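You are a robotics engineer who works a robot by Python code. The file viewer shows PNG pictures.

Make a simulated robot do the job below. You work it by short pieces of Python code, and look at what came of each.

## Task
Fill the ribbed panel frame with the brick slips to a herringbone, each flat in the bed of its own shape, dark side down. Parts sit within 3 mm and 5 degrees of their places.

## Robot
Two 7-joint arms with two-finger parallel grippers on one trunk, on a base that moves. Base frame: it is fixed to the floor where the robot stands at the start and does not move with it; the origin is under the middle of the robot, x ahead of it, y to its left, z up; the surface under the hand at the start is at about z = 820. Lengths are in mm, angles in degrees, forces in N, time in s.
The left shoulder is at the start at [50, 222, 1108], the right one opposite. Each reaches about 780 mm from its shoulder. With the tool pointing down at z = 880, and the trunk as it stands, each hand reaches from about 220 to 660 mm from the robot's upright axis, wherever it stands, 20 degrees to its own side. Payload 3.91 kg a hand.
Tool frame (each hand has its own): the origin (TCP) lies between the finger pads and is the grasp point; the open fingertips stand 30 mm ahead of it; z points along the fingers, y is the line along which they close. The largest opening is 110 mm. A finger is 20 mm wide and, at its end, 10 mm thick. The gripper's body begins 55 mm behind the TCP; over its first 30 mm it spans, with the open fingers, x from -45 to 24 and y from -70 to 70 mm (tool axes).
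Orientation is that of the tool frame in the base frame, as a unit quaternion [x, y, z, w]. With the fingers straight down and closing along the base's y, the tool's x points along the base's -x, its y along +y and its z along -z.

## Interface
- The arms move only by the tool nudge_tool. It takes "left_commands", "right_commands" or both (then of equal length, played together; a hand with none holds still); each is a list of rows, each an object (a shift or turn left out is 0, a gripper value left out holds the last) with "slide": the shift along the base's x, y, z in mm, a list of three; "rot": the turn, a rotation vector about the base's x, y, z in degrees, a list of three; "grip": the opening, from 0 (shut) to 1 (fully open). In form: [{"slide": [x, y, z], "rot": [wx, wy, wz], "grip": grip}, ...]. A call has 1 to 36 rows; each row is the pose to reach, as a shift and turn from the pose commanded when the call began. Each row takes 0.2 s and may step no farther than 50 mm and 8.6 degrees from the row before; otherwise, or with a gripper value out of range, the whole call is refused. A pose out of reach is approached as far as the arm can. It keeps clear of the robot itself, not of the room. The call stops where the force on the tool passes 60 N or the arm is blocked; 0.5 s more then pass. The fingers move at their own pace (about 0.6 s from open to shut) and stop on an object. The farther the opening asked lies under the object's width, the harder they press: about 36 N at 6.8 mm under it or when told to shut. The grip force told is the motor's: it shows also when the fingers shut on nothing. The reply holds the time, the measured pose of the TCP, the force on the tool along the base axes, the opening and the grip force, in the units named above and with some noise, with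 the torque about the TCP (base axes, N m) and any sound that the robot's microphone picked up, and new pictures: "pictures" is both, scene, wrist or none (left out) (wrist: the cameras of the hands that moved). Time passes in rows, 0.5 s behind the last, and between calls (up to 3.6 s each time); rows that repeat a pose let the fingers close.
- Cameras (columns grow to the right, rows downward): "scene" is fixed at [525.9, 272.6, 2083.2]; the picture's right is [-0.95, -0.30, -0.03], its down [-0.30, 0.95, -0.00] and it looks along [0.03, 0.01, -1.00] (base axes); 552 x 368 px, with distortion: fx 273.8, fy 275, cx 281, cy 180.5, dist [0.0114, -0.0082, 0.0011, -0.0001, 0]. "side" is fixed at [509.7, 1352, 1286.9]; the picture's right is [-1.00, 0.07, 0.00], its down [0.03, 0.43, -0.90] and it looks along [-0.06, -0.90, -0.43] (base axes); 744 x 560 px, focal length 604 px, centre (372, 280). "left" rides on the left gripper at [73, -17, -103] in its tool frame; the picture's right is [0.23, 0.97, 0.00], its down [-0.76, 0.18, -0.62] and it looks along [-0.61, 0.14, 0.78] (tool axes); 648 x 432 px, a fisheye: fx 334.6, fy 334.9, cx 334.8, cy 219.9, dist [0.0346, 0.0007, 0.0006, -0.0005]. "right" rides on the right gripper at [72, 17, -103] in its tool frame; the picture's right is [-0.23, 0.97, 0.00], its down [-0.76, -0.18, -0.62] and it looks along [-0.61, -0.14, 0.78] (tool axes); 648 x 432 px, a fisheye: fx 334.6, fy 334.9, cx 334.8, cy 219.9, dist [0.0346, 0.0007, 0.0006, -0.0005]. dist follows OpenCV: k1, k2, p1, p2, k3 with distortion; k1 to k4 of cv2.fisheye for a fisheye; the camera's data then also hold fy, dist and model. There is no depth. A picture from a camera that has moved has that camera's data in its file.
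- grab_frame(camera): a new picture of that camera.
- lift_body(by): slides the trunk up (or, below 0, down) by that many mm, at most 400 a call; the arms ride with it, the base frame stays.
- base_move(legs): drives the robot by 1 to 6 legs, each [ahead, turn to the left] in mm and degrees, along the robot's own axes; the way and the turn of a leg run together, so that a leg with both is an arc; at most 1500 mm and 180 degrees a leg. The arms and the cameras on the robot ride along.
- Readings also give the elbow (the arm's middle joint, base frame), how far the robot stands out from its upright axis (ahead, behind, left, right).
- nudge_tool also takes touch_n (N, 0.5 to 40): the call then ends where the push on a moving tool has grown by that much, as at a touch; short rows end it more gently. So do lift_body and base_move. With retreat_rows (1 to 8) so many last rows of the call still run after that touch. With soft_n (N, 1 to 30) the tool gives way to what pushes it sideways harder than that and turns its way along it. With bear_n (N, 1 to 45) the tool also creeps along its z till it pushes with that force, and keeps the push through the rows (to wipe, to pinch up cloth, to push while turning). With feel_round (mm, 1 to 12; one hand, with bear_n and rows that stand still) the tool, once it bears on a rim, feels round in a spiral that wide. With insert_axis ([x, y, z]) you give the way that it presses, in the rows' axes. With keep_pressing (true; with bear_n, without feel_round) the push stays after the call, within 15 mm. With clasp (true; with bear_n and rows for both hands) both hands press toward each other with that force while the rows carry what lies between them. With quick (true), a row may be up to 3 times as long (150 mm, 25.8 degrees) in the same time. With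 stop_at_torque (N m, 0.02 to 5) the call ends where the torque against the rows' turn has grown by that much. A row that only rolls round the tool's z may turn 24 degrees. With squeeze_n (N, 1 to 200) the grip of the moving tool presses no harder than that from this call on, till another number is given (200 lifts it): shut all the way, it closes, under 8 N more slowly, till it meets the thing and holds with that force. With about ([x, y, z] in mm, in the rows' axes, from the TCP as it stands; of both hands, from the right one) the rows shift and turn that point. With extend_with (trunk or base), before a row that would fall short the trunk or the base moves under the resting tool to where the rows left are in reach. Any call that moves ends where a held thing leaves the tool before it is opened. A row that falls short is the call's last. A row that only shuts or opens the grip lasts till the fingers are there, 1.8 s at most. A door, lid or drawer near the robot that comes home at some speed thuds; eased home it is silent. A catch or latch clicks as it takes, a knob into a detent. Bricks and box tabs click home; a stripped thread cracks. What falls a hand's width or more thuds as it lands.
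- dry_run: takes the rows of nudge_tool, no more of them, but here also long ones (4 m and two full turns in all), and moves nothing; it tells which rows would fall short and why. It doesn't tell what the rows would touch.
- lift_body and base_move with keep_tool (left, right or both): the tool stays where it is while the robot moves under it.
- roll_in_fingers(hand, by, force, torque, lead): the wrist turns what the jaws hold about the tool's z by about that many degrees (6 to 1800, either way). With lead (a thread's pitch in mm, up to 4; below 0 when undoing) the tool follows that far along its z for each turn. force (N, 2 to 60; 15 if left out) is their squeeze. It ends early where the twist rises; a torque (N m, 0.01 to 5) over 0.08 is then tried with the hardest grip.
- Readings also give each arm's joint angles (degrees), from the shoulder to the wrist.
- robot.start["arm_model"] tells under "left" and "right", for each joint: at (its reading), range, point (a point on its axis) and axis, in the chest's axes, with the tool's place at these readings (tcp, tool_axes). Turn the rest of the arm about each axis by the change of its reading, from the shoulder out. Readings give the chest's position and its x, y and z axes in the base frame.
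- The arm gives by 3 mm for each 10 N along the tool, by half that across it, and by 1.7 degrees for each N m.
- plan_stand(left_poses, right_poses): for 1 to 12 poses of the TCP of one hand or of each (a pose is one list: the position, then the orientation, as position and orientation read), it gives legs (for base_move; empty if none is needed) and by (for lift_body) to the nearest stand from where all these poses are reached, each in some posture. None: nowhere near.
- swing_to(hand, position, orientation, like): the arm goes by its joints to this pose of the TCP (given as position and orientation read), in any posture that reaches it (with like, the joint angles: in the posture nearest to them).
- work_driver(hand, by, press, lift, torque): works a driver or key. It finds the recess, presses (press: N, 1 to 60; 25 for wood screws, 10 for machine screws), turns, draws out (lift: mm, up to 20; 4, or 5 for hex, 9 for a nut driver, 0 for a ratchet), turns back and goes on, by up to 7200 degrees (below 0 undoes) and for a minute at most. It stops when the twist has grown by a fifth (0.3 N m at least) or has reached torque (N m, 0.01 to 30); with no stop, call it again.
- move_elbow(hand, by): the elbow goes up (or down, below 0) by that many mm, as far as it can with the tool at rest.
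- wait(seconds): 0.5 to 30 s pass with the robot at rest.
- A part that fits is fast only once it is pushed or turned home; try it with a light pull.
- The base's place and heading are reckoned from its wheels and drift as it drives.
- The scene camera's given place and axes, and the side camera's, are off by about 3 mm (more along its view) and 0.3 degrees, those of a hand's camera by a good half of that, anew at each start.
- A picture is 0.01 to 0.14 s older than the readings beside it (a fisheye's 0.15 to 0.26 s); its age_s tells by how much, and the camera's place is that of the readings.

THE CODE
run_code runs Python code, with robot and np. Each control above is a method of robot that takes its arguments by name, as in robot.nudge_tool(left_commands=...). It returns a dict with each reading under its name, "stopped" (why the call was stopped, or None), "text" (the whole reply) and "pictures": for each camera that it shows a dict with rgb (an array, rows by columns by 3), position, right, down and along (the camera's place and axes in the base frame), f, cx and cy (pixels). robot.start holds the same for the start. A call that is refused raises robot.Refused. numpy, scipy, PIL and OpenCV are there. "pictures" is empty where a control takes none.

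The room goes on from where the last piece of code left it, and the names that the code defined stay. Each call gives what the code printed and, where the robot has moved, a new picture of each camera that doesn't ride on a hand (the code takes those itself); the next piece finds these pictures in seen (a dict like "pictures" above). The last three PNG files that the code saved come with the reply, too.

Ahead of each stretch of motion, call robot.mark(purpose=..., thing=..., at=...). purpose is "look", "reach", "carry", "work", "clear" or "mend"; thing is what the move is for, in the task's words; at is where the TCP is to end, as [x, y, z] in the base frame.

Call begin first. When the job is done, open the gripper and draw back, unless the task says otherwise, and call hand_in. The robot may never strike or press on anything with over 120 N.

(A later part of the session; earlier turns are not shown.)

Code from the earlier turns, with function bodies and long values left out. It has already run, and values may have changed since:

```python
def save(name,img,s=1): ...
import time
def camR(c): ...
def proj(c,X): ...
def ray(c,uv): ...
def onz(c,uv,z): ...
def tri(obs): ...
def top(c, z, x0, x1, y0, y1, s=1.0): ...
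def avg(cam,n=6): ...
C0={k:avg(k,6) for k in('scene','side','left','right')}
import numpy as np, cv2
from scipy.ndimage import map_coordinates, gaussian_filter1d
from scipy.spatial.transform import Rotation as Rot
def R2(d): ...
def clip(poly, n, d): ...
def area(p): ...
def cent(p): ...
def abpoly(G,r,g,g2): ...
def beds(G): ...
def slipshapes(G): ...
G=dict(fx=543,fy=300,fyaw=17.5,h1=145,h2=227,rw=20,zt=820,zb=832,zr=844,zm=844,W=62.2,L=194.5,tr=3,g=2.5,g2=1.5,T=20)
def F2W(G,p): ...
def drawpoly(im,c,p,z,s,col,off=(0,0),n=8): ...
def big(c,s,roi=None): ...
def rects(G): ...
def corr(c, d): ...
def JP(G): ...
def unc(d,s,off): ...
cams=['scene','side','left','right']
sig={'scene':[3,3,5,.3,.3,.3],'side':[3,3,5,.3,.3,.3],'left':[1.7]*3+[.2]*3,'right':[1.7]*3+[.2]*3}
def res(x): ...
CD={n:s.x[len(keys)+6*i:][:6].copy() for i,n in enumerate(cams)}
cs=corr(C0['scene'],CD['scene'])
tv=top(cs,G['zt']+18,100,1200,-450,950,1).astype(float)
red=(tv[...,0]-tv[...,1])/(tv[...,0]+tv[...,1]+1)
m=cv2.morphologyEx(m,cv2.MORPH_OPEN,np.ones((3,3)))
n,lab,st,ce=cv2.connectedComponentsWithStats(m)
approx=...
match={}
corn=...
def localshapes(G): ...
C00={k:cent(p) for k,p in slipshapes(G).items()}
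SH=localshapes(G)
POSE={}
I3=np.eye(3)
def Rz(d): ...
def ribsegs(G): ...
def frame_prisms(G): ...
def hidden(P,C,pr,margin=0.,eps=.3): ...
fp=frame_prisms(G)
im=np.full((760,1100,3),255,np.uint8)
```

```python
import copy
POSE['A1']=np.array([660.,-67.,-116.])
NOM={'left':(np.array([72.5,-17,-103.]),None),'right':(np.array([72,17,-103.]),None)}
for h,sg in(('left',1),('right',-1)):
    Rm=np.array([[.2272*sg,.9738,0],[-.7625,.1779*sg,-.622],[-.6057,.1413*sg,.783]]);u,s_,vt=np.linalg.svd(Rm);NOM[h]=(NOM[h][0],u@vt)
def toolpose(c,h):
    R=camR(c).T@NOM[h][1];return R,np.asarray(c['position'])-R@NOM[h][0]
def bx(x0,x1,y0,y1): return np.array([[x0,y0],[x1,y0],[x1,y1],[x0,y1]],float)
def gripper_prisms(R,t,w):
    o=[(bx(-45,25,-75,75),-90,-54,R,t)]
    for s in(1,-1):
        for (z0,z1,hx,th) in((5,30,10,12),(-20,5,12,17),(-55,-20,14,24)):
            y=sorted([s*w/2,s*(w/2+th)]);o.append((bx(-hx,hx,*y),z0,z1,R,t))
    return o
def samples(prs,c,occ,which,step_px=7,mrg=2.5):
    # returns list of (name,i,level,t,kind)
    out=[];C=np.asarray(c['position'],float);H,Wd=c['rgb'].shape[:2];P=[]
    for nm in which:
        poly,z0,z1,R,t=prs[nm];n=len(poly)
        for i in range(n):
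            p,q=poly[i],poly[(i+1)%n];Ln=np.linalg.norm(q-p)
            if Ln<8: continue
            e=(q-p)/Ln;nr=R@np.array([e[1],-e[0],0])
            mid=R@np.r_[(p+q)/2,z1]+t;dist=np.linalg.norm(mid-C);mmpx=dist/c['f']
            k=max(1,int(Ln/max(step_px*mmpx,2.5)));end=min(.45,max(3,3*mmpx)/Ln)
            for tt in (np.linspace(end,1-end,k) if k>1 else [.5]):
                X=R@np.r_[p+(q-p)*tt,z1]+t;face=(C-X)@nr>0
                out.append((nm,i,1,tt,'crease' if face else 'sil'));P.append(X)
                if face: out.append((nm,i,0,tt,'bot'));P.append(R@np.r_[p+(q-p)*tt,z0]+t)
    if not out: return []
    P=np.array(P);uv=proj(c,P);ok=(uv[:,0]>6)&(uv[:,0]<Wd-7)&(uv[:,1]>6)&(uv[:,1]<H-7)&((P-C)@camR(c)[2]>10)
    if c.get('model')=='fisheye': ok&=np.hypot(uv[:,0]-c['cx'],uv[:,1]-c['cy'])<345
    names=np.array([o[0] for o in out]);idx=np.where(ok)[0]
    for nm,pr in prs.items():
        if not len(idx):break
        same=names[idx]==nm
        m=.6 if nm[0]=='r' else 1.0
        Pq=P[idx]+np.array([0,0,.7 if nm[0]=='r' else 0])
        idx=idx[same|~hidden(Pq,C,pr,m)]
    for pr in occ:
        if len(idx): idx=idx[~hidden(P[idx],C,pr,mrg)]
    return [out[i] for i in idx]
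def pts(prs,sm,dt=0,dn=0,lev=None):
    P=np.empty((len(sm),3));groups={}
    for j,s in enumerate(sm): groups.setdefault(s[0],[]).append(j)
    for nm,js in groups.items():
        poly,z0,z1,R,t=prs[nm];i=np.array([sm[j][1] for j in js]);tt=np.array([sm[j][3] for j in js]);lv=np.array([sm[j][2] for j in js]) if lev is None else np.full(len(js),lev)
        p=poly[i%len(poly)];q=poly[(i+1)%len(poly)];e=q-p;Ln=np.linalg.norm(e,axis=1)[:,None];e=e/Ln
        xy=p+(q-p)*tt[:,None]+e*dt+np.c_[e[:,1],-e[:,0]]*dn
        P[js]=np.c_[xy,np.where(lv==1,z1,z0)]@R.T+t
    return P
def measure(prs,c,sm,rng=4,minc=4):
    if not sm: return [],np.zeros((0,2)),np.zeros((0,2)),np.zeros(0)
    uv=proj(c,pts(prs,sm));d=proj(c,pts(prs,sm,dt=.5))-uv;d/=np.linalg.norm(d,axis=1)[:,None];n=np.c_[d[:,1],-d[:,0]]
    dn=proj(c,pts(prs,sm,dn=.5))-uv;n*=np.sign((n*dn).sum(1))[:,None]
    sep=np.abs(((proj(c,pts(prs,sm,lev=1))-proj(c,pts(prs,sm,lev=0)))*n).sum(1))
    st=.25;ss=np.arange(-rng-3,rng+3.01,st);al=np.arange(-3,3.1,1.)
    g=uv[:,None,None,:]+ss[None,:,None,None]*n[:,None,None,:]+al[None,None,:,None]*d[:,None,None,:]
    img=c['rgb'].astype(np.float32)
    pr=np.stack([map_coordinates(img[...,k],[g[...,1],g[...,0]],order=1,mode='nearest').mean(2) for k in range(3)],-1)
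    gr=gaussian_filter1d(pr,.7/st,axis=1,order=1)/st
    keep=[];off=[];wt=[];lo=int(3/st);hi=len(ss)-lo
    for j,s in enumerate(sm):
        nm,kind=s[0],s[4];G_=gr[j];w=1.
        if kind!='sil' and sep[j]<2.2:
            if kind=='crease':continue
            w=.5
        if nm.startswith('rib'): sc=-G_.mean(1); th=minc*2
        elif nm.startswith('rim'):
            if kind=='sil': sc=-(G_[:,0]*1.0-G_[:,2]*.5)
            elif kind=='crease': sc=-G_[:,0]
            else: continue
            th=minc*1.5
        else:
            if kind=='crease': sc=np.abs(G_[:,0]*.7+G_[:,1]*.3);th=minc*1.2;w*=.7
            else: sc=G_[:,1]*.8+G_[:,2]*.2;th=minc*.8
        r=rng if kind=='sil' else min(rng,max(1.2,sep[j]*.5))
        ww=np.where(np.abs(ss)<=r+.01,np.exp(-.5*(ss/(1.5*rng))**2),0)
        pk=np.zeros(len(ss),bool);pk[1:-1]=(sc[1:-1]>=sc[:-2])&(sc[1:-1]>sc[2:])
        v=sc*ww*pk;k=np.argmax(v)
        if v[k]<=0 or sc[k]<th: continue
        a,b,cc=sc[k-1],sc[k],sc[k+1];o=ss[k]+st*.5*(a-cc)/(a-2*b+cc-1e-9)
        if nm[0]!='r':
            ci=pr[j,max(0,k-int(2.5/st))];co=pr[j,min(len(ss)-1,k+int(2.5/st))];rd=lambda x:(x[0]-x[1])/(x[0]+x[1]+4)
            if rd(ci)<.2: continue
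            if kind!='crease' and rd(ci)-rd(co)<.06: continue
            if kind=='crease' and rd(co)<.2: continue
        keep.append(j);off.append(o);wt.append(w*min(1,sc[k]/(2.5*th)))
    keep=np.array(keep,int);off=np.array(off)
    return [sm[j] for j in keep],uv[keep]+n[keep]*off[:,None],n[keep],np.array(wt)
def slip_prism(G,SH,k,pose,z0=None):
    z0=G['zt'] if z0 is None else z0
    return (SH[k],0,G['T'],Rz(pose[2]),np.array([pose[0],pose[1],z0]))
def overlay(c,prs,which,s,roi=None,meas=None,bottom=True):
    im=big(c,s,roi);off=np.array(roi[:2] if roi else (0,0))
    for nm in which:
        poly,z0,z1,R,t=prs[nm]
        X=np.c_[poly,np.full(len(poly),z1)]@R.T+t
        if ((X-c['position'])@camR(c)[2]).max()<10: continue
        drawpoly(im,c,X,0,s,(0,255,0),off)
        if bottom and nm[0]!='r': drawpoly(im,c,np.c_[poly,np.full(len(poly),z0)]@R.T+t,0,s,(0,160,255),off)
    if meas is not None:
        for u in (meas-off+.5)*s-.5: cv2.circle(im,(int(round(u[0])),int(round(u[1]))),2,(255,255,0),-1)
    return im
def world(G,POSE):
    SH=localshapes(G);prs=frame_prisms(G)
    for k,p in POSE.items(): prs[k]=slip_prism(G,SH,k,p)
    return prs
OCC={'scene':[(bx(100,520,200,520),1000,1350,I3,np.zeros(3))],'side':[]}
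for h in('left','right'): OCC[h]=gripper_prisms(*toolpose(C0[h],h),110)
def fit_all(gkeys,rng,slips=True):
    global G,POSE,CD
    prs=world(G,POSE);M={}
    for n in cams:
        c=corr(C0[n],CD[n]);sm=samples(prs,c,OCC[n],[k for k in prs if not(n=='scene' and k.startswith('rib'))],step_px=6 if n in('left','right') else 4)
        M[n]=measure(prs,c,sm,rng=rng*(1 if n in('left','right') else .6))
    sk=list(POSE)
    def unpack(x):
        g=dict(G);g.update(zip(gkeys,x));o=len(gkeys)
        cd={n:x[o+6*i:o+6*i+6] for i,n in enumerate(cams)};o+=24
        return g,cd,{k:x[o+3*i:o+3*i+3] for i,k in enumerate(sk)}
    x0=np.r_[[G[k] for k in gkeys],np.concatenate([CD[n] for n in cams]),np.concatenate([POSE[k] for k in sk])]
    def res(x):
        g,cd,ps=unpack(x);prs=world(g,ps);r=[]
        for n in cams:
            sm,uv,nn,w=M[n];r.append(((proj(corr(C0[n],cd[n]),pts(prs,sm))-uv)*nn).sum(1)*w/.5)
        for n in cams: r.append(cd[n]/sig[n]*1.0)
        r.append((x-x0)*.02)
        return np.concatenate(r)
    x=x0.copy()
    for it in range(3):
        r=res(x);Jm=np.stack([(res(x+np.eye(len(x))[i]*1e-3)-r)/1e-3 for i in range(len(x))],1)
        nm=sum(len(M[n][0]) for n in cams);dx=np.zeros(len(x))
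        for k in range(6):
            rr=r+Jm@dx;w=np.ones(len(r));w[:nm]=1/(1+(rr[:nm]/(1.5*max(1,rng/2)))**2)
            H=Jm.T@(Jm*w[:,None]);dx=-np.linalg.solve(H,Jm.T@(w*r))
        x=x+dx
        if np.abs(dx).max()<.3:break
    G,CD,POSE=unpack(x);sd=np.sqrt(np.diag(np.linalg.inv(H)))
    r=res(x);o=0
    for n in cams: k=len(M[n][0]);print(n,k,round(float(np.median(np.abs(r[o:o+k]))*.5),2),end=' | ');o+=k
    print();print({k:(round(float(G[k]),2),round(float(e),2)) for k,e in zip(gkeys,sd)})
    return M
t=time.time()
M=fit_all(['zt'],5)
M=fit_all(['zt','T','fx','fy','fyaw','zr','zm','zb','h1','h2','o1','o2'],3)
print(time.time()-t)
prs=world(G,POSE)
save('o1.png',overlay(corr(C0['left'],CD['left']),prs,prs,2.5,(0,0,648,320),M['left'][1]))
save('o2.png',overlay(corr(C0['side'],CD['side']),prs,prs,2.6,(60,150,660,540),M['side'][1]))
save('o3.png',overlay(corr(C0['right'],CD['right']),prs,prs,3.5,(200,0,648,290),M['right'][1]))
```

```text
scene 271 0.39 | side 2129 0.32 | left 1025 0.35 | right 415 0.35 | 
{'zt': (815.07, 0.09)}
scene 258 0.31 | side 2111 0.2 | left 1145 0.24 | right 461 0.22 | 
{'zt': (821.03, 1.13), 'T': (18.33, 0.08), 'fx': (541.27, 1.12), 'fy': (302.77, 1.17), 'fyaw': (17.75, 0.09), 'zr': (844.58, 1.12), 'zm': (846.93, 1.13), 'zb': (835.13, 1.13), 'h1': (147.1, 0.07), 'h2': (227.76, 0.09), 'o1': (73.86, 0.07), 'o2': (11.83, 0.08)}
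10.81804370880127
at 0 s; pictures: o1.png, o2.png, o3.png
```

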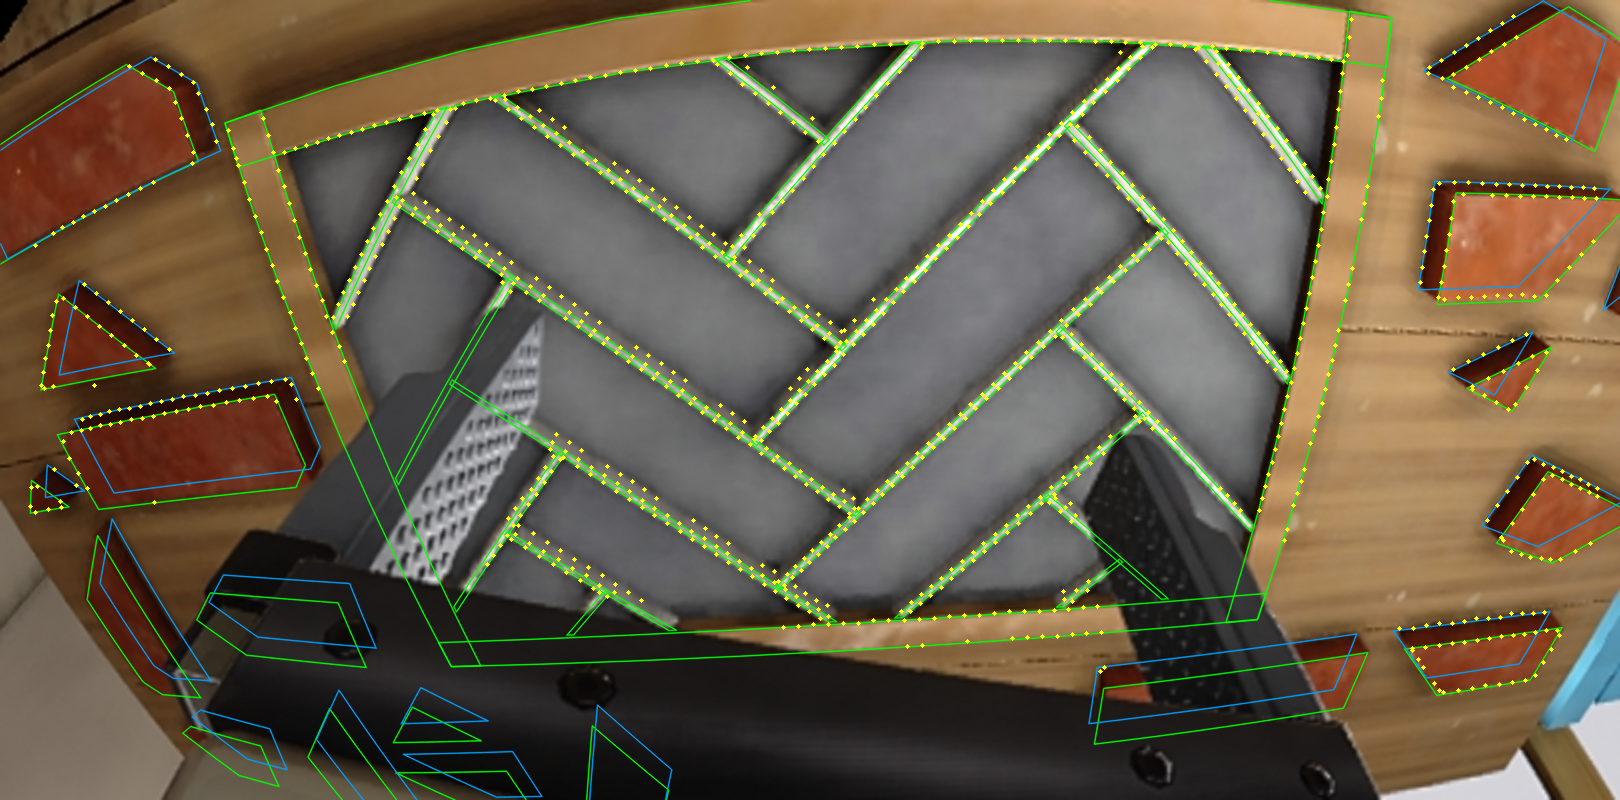

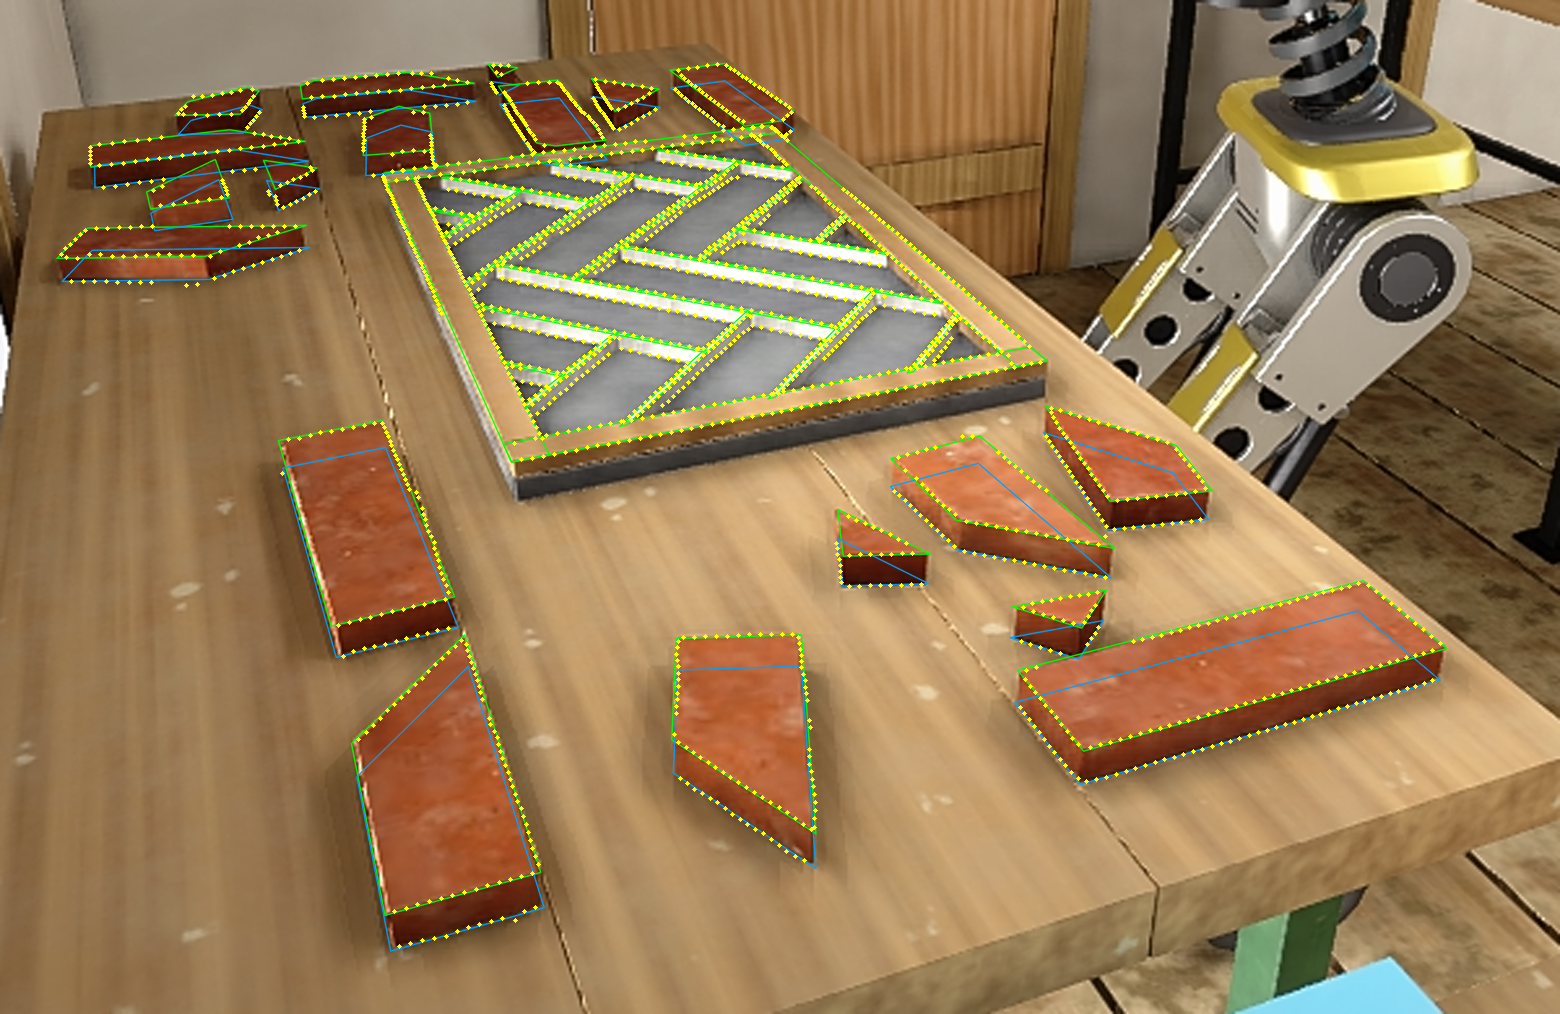

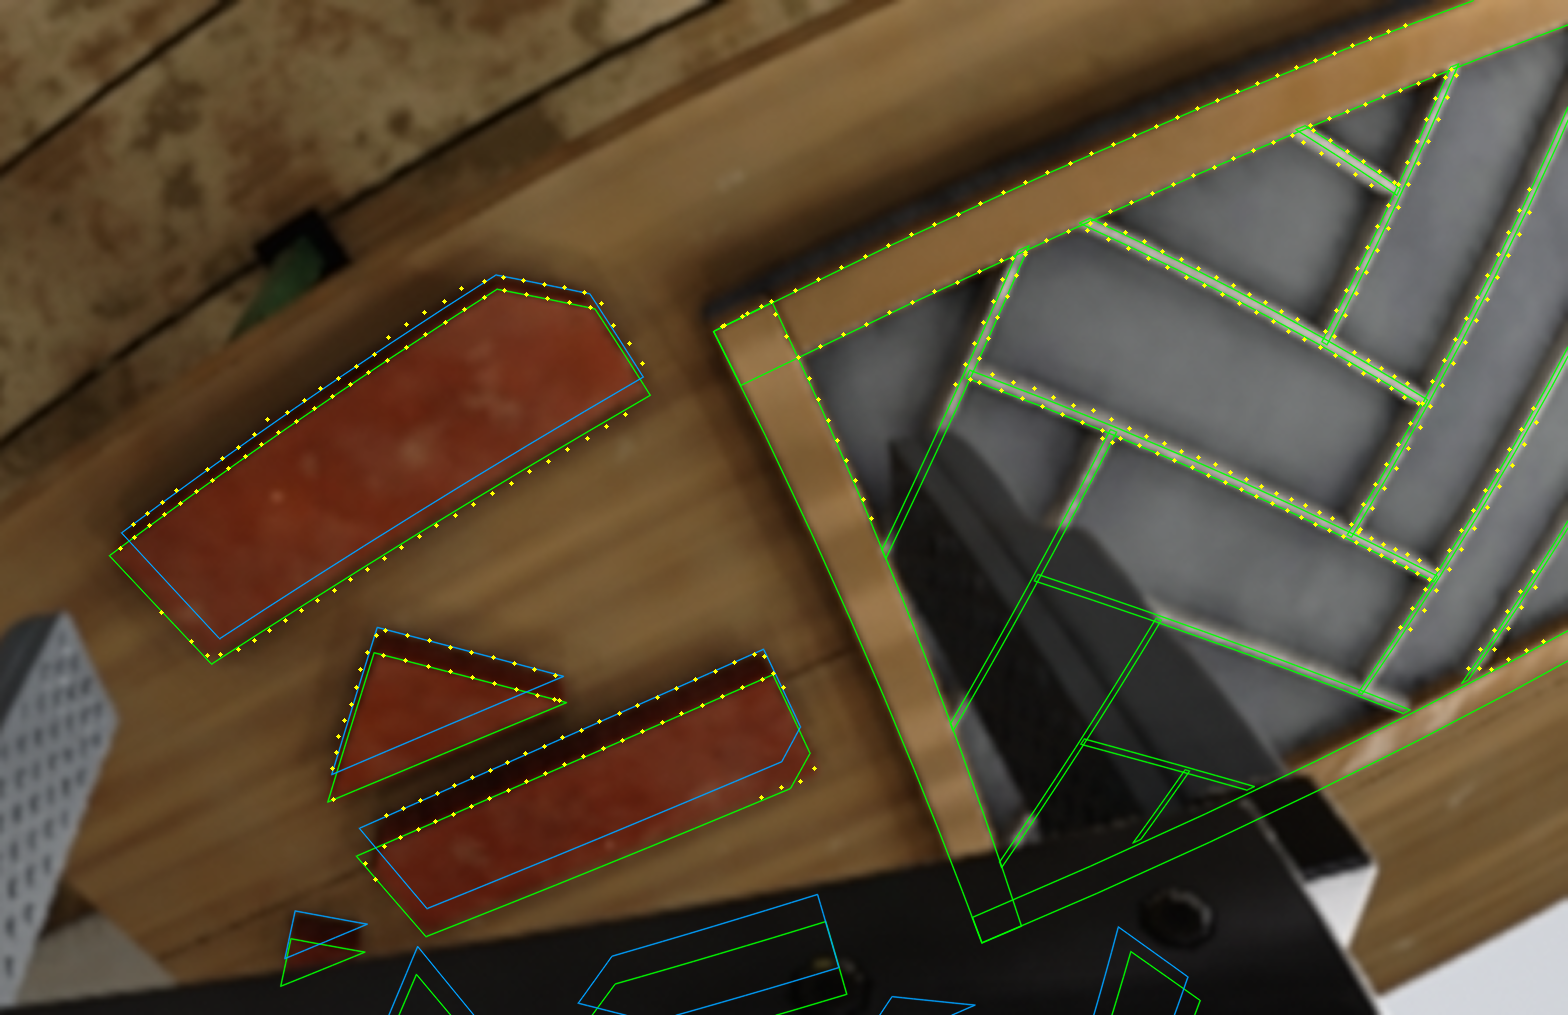

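```python
POSE['A1'][2]+=180
for i in range(2):
    M=fit_all(['zt','T','fx','fy','fyaw','zr','zm','zb','h1','h2','o1','o2','W','L','g','g2','rw'],2.5)
print({k:v.round(2) for k,v in CD.items()})
for k,v in POSE.items(): print(k,v.round(1),np.round(np.linalg.norm(localshapes(G)[k]-np.roll(localshapes(G)[k],-1,0),axis=1),0))
prs=world(G,POSE)
save('o1.png',overlay(corr(C0['scene'],CD['scene']),prs,list(POSE),8,(185,50,345,170),M['scene'][1],bottom=False))
save('o2.png',overlay(corr(C0['side'],CD['side']),prs,list(POSE),5,(70,165,390,270),None))
save('o3.png',big(C0['side'],5,(70,165,390,270)))
```

```text
scene 243 0.3 | side 2138 0.15 | left 1033 0.22 | right 444 0.28 | 
{'zt': (820.19, 1.59), 'T': (18.76, 0.11), 'fx': (540.59, 1.22), 'fy': (301.97, 1.21), 'fyaw': (17.65, 0.09), 'zr': (844.09, 1.54), 'zm': (846.44, 1.53), 'zb': (834.79, 1.56), 'h1': (146.55, 0.42), 'h2': (227.96, 0.65), 'o1': (74.14, 0.23), 'o2': (12.05, 0.09), 'W': (64.51, 0.19), 'L': (200.48, 0.57), 'g': (3.99, 0.06), 'g2': (1.59, 0.15), 'rw': (21.93, 0.1)}
scene 240 0.29 | side 2155 0.14 | left 995 0.2 | right 438 0.26 | 
{'zt': (819.93, 1.59), 'T': (18.81, 0.11), 'fx': (540.59, 1.22), 'fy': (302.16, 1.21), 'fyaw': (17.65, 0.09), 'zr': (843.89, 1.54), 'zm': (846.26, 1.53), 'zb': (834.63, 1.56), 'h1': (146.55, 0.42), 'h2': (228.09, 0.65), 'o1': (74.21, 0.23), 'o2': (12.06, 0.1), 'W': (64.5, 0.19), 'L': (200.63, 0.57), 'g': (4.09, 0.06), 'g2': (1.56, 0.15), 'rw': (21.97, 0.1)}
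{'scene': array([-0.05, -2.61, 14.49, -0.15,  0.12,  0.15]), 'side': array([-1.43,  0.28,  3.95, -0.14,  0.13,  0.05]), 'left': array([ 0.46,  1.03, -3.28, -0.36,  0.15,  0.04]), 'right': array([ 1.12, -0.54,  1.17, -0.13,  0.24, -0.04])}
A0 [700.  625.9  65.1] [ 56. 192.  56. 192.]
C0 [ 627.2  834.4 -117.3] [103.  56. 159.  80.]
D0 [499.8 799.3 134.3] [129.  56.  72.  80.]
B2 [434.7 670.3  43.4] [44. 62. 44.]
D-1 [362.2 624.2 157.6] [129.  56.  72.  80.]
A2 [281.4 598.1  51.9] [ 56.  52.  80. 108.]
C-2 [345.3 735.7 -77.6] [35. 35. 49.]
B0 [ 277.   779.9 -117.3] [192.  56. 192.  56.]
A-1 [915.8 232.1 133.6] [164.  56. 107.  80.]
B-2 [930.5 116.3 -23.7] [43. 56. 99. 80.]
C2 [863.   85.3  64.5] [53. 75. 53.]
B1 [967.3  13.2  63.4] [173.  80. 116.  56.]
D-2 [ 967.8 -112.1  -45.4] [43. 56. 72. 19. 61.]
C1 [ 834.2 -162.9  149.3] [ 91.  16.  45. 159.  80.]
C-1 [ 786.2  -16.9 -124.8] [103.  56. 107.  37.  43.]
A-2 [ 716.1 -205.5   17.8] [35. 35. 49.]
B-1 [ 484.2 -113.6  155.7] [172.  56. 192.  36.  29.]
D1 [ 593.6 -119.   -30.3] [109.  77.  77.]
A1 [655.7 -62.7  61.6] [ 56. 181.  16.  45. 192.]
at 0 s; pictures: o1.png, o2.png, o3.png
```

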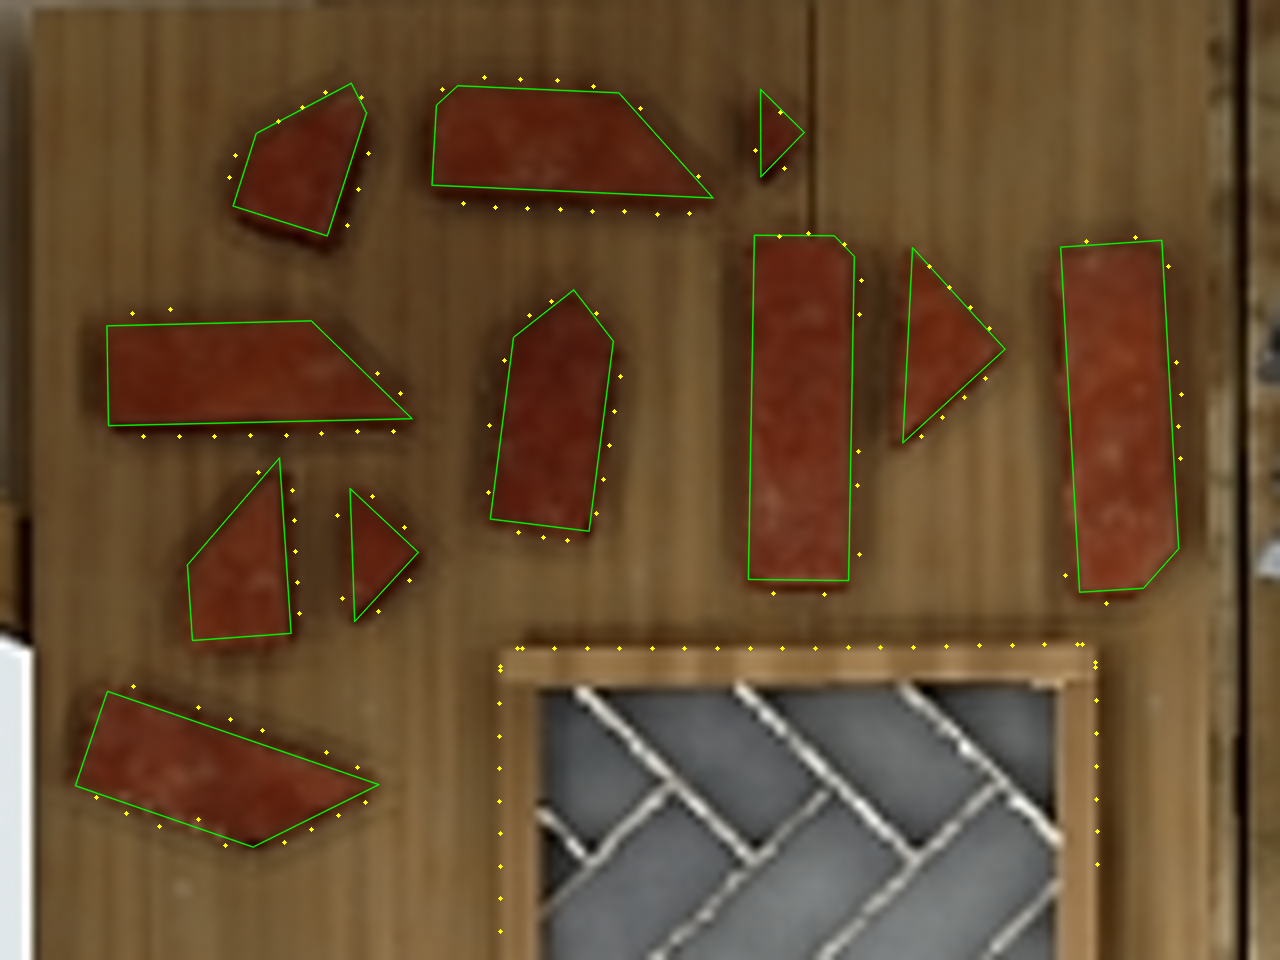

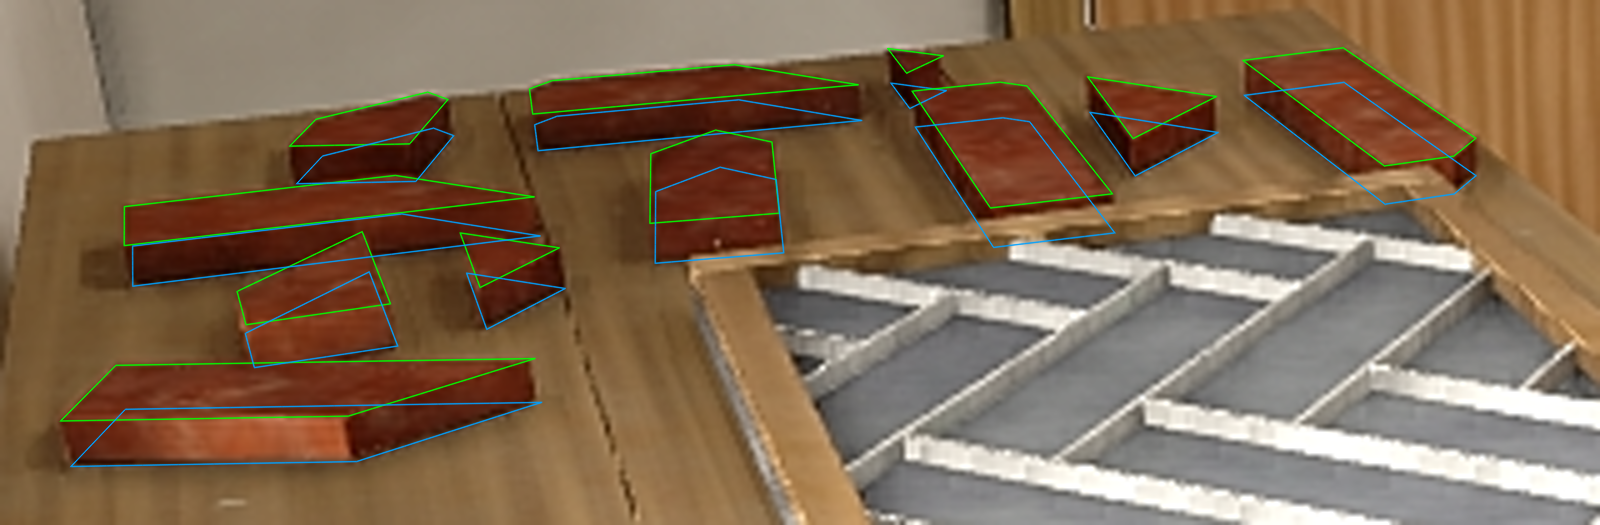

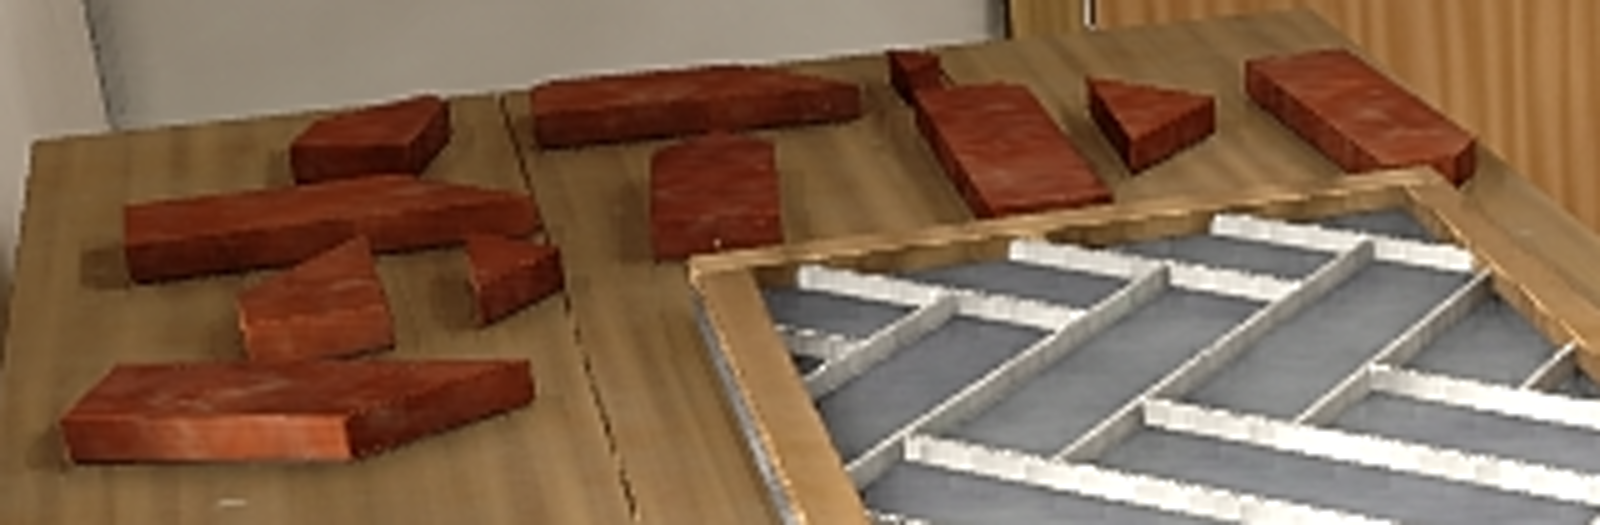

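```python
cs=corr(C0['scene'],CD['scene']*.3);cd=corr(C0['side'],CD['side'])
save('o1.png',big(C0['side'],3.5,(400,0,744,350)))
save('o2.png',big(C0['scene'],6,(320,0,520,230)))
E=R2(G['fyaw'])
for nm,px in dict(nearR=(335.5,49.5),farR=(189,51),nearL=(335.5,325),farL=(189,323)).items():
    X=onz(cs,np.array(px),820);print(nm,X.round(0),(X[:2]@E).round(0))
for k,v in POSE.items(): print(k,(v[:2]@E).round(0),'->',(F2W(G,C00[k])@E).round(0), 'turn',round((G['fyaw']-v[2]+180)%360-180))
def quat_down(yaw): return (Rot.from_euler('z',yaw,degrees=True)*Rot.from_quat([0,1,0,0])).as_quat()
for k in('D-2','B1','A-1','C0','B0'):
    p=[list(np.r_[POSE[k][:2],862,quat_down(0)])]
    for h in('left','right'):
        try:
            r=robot.plan_stand(**{h+'_poses':p});print(k,h,r['text'])
        except Exception as e: print(k,h,e)
```

```text
nearR [ 510. -361.  820.] [ 376. -499.]
farR [1155. -159.  820.] [1053. -502.]
nearL [131. 830. 820.] [377. 751.]
farL [ 773. 1036.  820.] [1051.  753.]
A0 [857. 384.] -> [634.  43.] turn -47
C0 [851. 605.] -> [614. 303.] turn 135
D0 [719. 610.] -> [559. -65.] turn -117
B2 [617. 507.] -> [473. 136.] turn -26
D-1 [534. 485.] -> [650. -65.] turn -140
A2 [450. 485.] -> [492.  79.] turn -34
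C-2 [552. 596.] -> [744. 278.] turn 95
B0 [500. 659.] -> [588. 184.] turn 135
A-1 [943. -57.] -> [703.  24.] turn -116
B-2 [ 922. -171.] -> [726. 224.] turn 41
C2 [ 848. -180.] -> [480. 332.] turn -47
B1 [ 926. -281.] -> [514. 169.] turn -46
D-2 [ 888. -400.] -> [725. -57.] turn 63
C1 [ 745. -408.] -> [523. 303.] turn -132
C-1 [ 744. -255.] -> [699. 299.] turn 142
A-2 [ 620. -413.] -> [744.  -5.] turn 0
B-1 [ 427. -255.] -> [678. 186.] turn -138
D1 [ 530. -293.] -> [489. -76.] turn 48
A1 [ 606. -259.] -> [543.  43.] turn -44
D-2 left legs: [[0.0, -41.6], [903.1, 0.0], [0.0, 41.6]]
by: 0.0
D-2 right legs: [[0.0, -33.7], [270.4, 0.0], [0.0, 93.7]]
by: 0.0
B1 left legs: [[0.0, -41.6], [903.1, 0.0], [0.0, 41.6]]
by: 0.0
B1 right legs: [[0.0, 18.4], [237.2, 0.0], [0.0, 41.6]]
by: -200.0
A-1 left legs: [[0.0, 18.4], [237.2, 0.0], [0.0, -78.4]]
by: -200.0
A-1 right legs: [[0.0, 18.4], [237.2, 0.0], [0.0, 71.6]]
by: -200.0
C0 left legs: [[0.0, 80.5], [456.2, 0.0], [0.0, -110.5]]
by: -200.0
C0 right legs: [[0.0, -90.0], [-525.0, 0.0], [0.0, 180.0]]
by: 0.0
B0 left legs: [[0.0, -90.0], [-150.0, 0.0], [0.0, 90.0]]
by: 0.0
B0 right legs: [[0.0, -82.9], [-604.7, 0.0], [0.0, 97.9]]
by: 0.0
at 0 s; pictures: scene, side, o1.png, o2.png
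```

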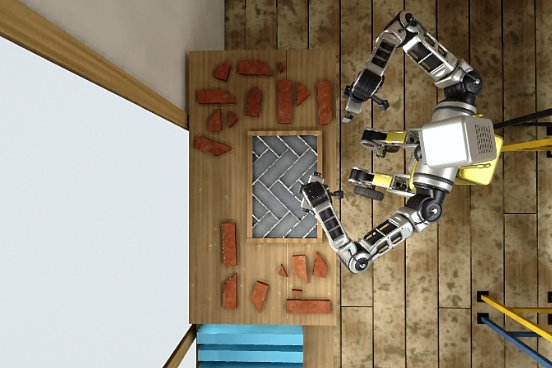

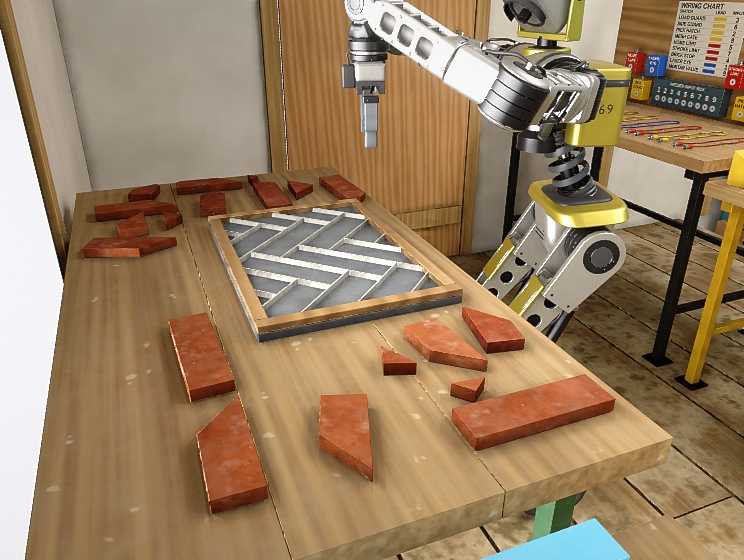

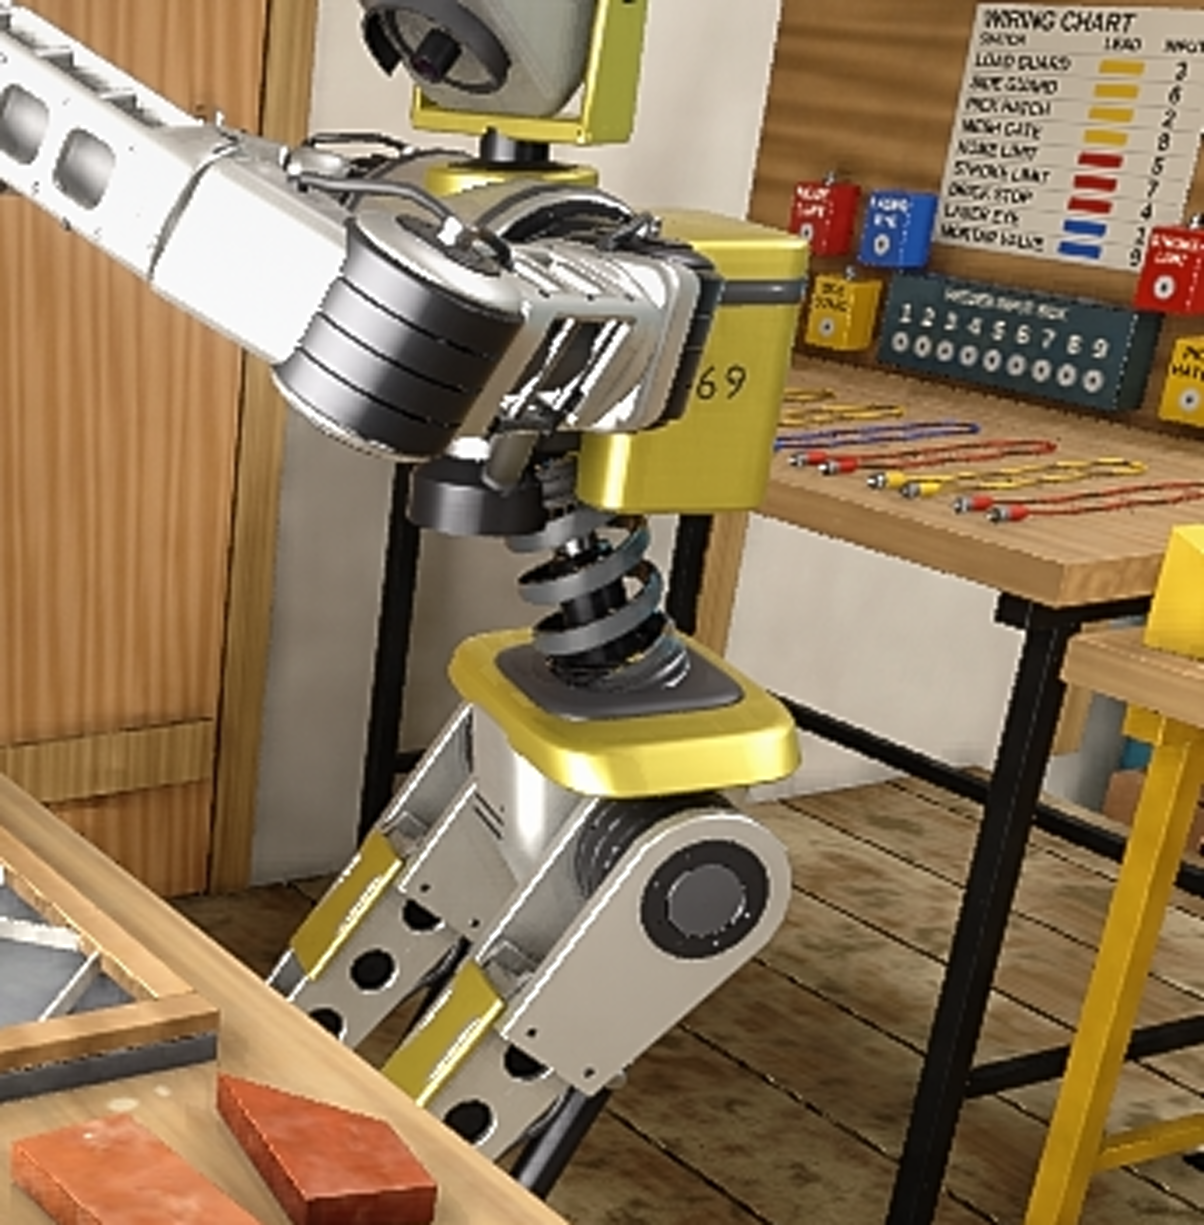

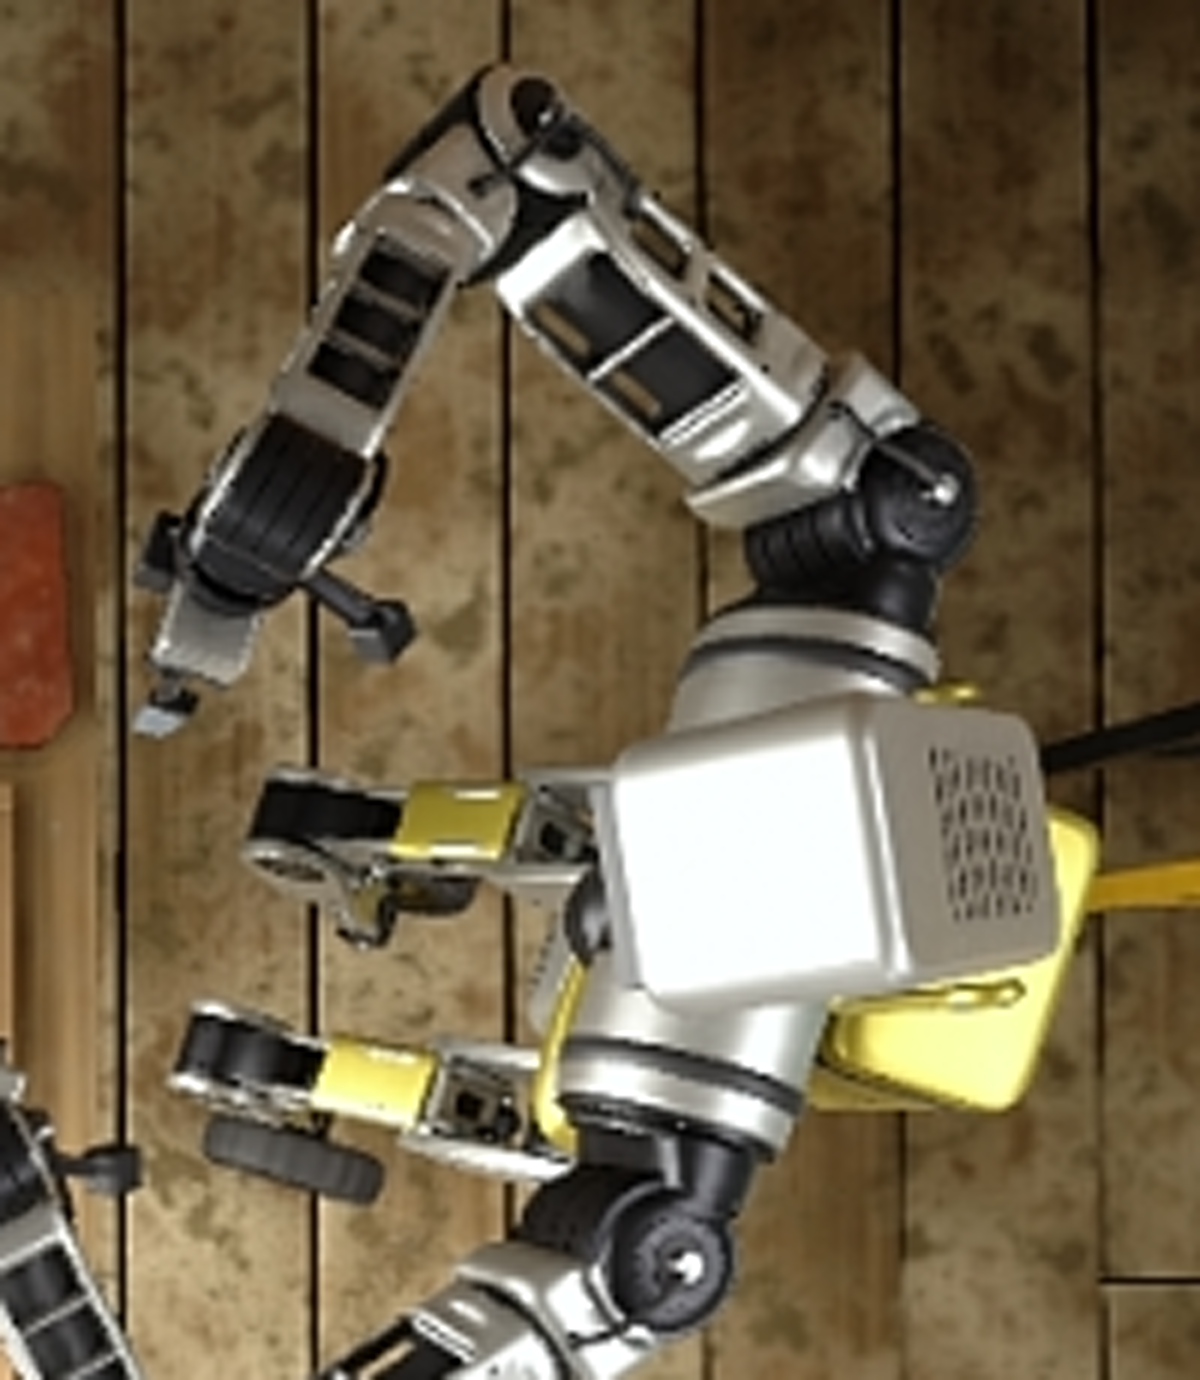

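```python
def ony(c,uv,y):
    d=ray(c,uv);return c['position']+d*(y-c['position'][1])/d[1]
for nm,(u,v,y) in dict(disc_front_bot=(412,520,0),disc_front_top=(412,480,0),spring_front=(518,585,0),spring_back=(690,655,0),pelv_frontR=(450,668,-100),pelv_frontL=(565,775,100),pelv_frontLtop=(565,735,100),pelv_backL=(800,760,100),hip=(705,900,150),thigh=(470,965,130),box_bot=(600,510,100),box_back=(765,510,100)).items():
    print(nm,ony(cd,np.array([(u+.5)/3.5+399.5,(v+.5)/3.5-.5]),y).round(0))
for nm,(u,v,z) in dict(kneeL=(175,1040,400),kneeR=(250,810,400),wheelLf=(205,1130,100),wheelLb=(383,1185,100)).items():
    print(nm,onz(cs,np.array([u/6+320,v/6]),z).round(0))
# table thickness at near-left corner
c0=onz(cd,np.array([671.,437]),820);print(c0.round(0),[ (z,proj(cd,np.r_[c0[:2],z]).round(0)) for z in(790,780,770)])
AM=robot.start['arm_model']
def fk(h,q,jac=False):
    m=AM[h];R=np.eye(3);t=np.zeros(3);ax=[];pt=[]
    for i in range(7):
        a=np.array(m['axis'][i]);a=a/np.linalg.norm(a);p=np.array(m['point'][i]);ax.append(R@a);pt.append(R@p+t)
        th=np.radians(q[i]-m['at'][i]);K=np.array([[0,-a[2],a[1]],[a[2],0,-a[0]],[-a[1],a[0],0]]);Ri=np.eye(3)+np.sin(th)*K+(1-np.cos(th))*K@K
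        t=t+R@(p-Ri@p);R=R@Ri
    P=R@np.array(m['tcp'])+t;Rt=R@np.array(m['tool_axes']).T
    if not jac: return P,Rt,pt
    ax=np.array(ax);return P,Rt,pt,np.r_[np.cross(ax,P-np.array(pt)).T,ax.T]
for h in AM:
    pt=np.array(AM[h]['point']);print(h,np.linalg.norm(pt[3]-pt[1]),np.linalg.norm(pt[5]-pt[3]))
    q=np.array(AM[h]['at']);
    for e in(2,10,20,30,45): q[3]=e;_,_,p=fk(h,q);print(e,round(np.linalg.norm(p[5]-p[1])),end='; ')
    print()
print(robot.dry_run(left_commands=[{'slide':[100,0,-200]},{'slide':[170,0,-200]},{'slide':[190,0,-200]},{'slide':[210,0,-200]},{'slide':[230,0,-200]},{'slide':[260,0,-200]}]))
```

```text
disc_front_bot [ 83.   0. 952.]
disc_front_top [ 86.   0. 978.]
spring_front [  7.   0. 907.]
spring_back [-119.    0.  856.]
pelv_frontR [  12. -100.  818.]
pelv_frontL [ -3. 100. 810.]
pelv_frontLtop [  1. 100. 837.]
pelv_backL [-157.  100.  816.]
hip [-86. 150. 741.]
thigh [ 55. 130. 690.]
box_bot [ -1. 100. 981.]
box_back [-104.  100.  979.]
kneeL [197. 118. 400.]
kneeR [ 196. -125.  400.]
wheelLf [ 72. 182. 100.]
wheelLb [-147.  180.  100.]
[131. 829. 820.] [(790, array([665., 457.])), (780, array([664., 464.])), (770, array([662., 470.]))]
left 298.2847297465963 288.6891234528935
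2 586; 10 587; 20 584; 30 576; 45 556; 
right 298.2556789065382 288.6883787061751
2 586; 10 587; 20 584; 30 576; 45 556; 
{'stopped': None, 'text': 'left hand would fall short: row 3, 4, 5, 6 (row 3: joint 7 at its end (1 is at the shoulder); short by 7.0 mm and 0.0 degrees; no clear posture reaches the last pose from here; it does with the base 200.0 mm ahead and 0.0 to the left; with extend_with the robot looks for a place from which the rows are in reach)', 'left hand would fall short': 'row 3, 4, 5, 6 (row 3: joint 7 at its end (1 is at the shoulder); short by 7.0 mm and 0.0 degrees; no clear posture reaches the last pose from here; it does with the base 200.0 mm ahead and 0.0 to the left; with extend_with the robot looks for a place from which the rows are in reach)', 'pictures': {}}
at 0 s; pictures: scene, side
```

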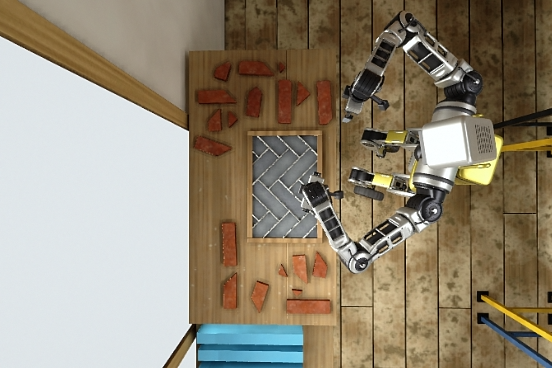

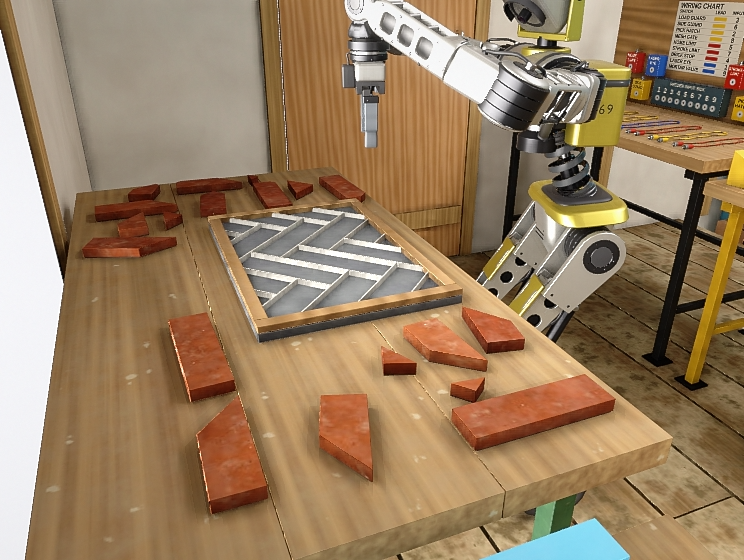

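```python
def T2B(p): return E@np.asarray(p,float)
def stand_of(r):
    x,y,a=3.5*0,0,0.
    for d,t in r['legs']:
        x+=d*np.cos(np.radians(a+t/2));y+=d*np.sin(np.radians(a+t/2));a+=t
    return (np.array([x,y])@E).round(0),round(a-G['fyaw']),r['by']
def pz(p,yaw=150,z=862): return list(np.r_[T2B(p),z,quat_down(yaw)])
print(onz(corr(C0['right'],CD['right']),np.array([285.,68]),0)[:2]@E)
t=time.time()
qs=[dict(left_poses=[pz((e,340))],right_poses=[pz((e,-100))]) for e in(700,780,830,880,920)]
qs+=[dict(right_poses=[pz(p) for p in((943,-57),(926,-281),(888,-400),(726,224),(514,169))]),
dict(left_poses=[pz(p) for p in((857,384),(851,605),(650,-65),(614,303))])]
for q in qs:
    try:
        r=robot.plan_stand(**q);print(stand_of(r) if r.get('legs') is not None else r['text'],round(time.time()-t))
    except Exception as e: print(e)
```

```text
[ 447.41652193 -426.61205311]
(array([237.,   3.]), -3, 0.0) 1
(array([283., 146.]), -3, -200.0) 1
(array([283., 146.]), -3, -200.0) 2
legs: None
by: None 2
legs: None
by: None 3
(array([237.,   3.]), 42, -200.0) 3
(array([234., 240.]), -48, -200.0) 3
at 0 s; pictures: scene, side
```

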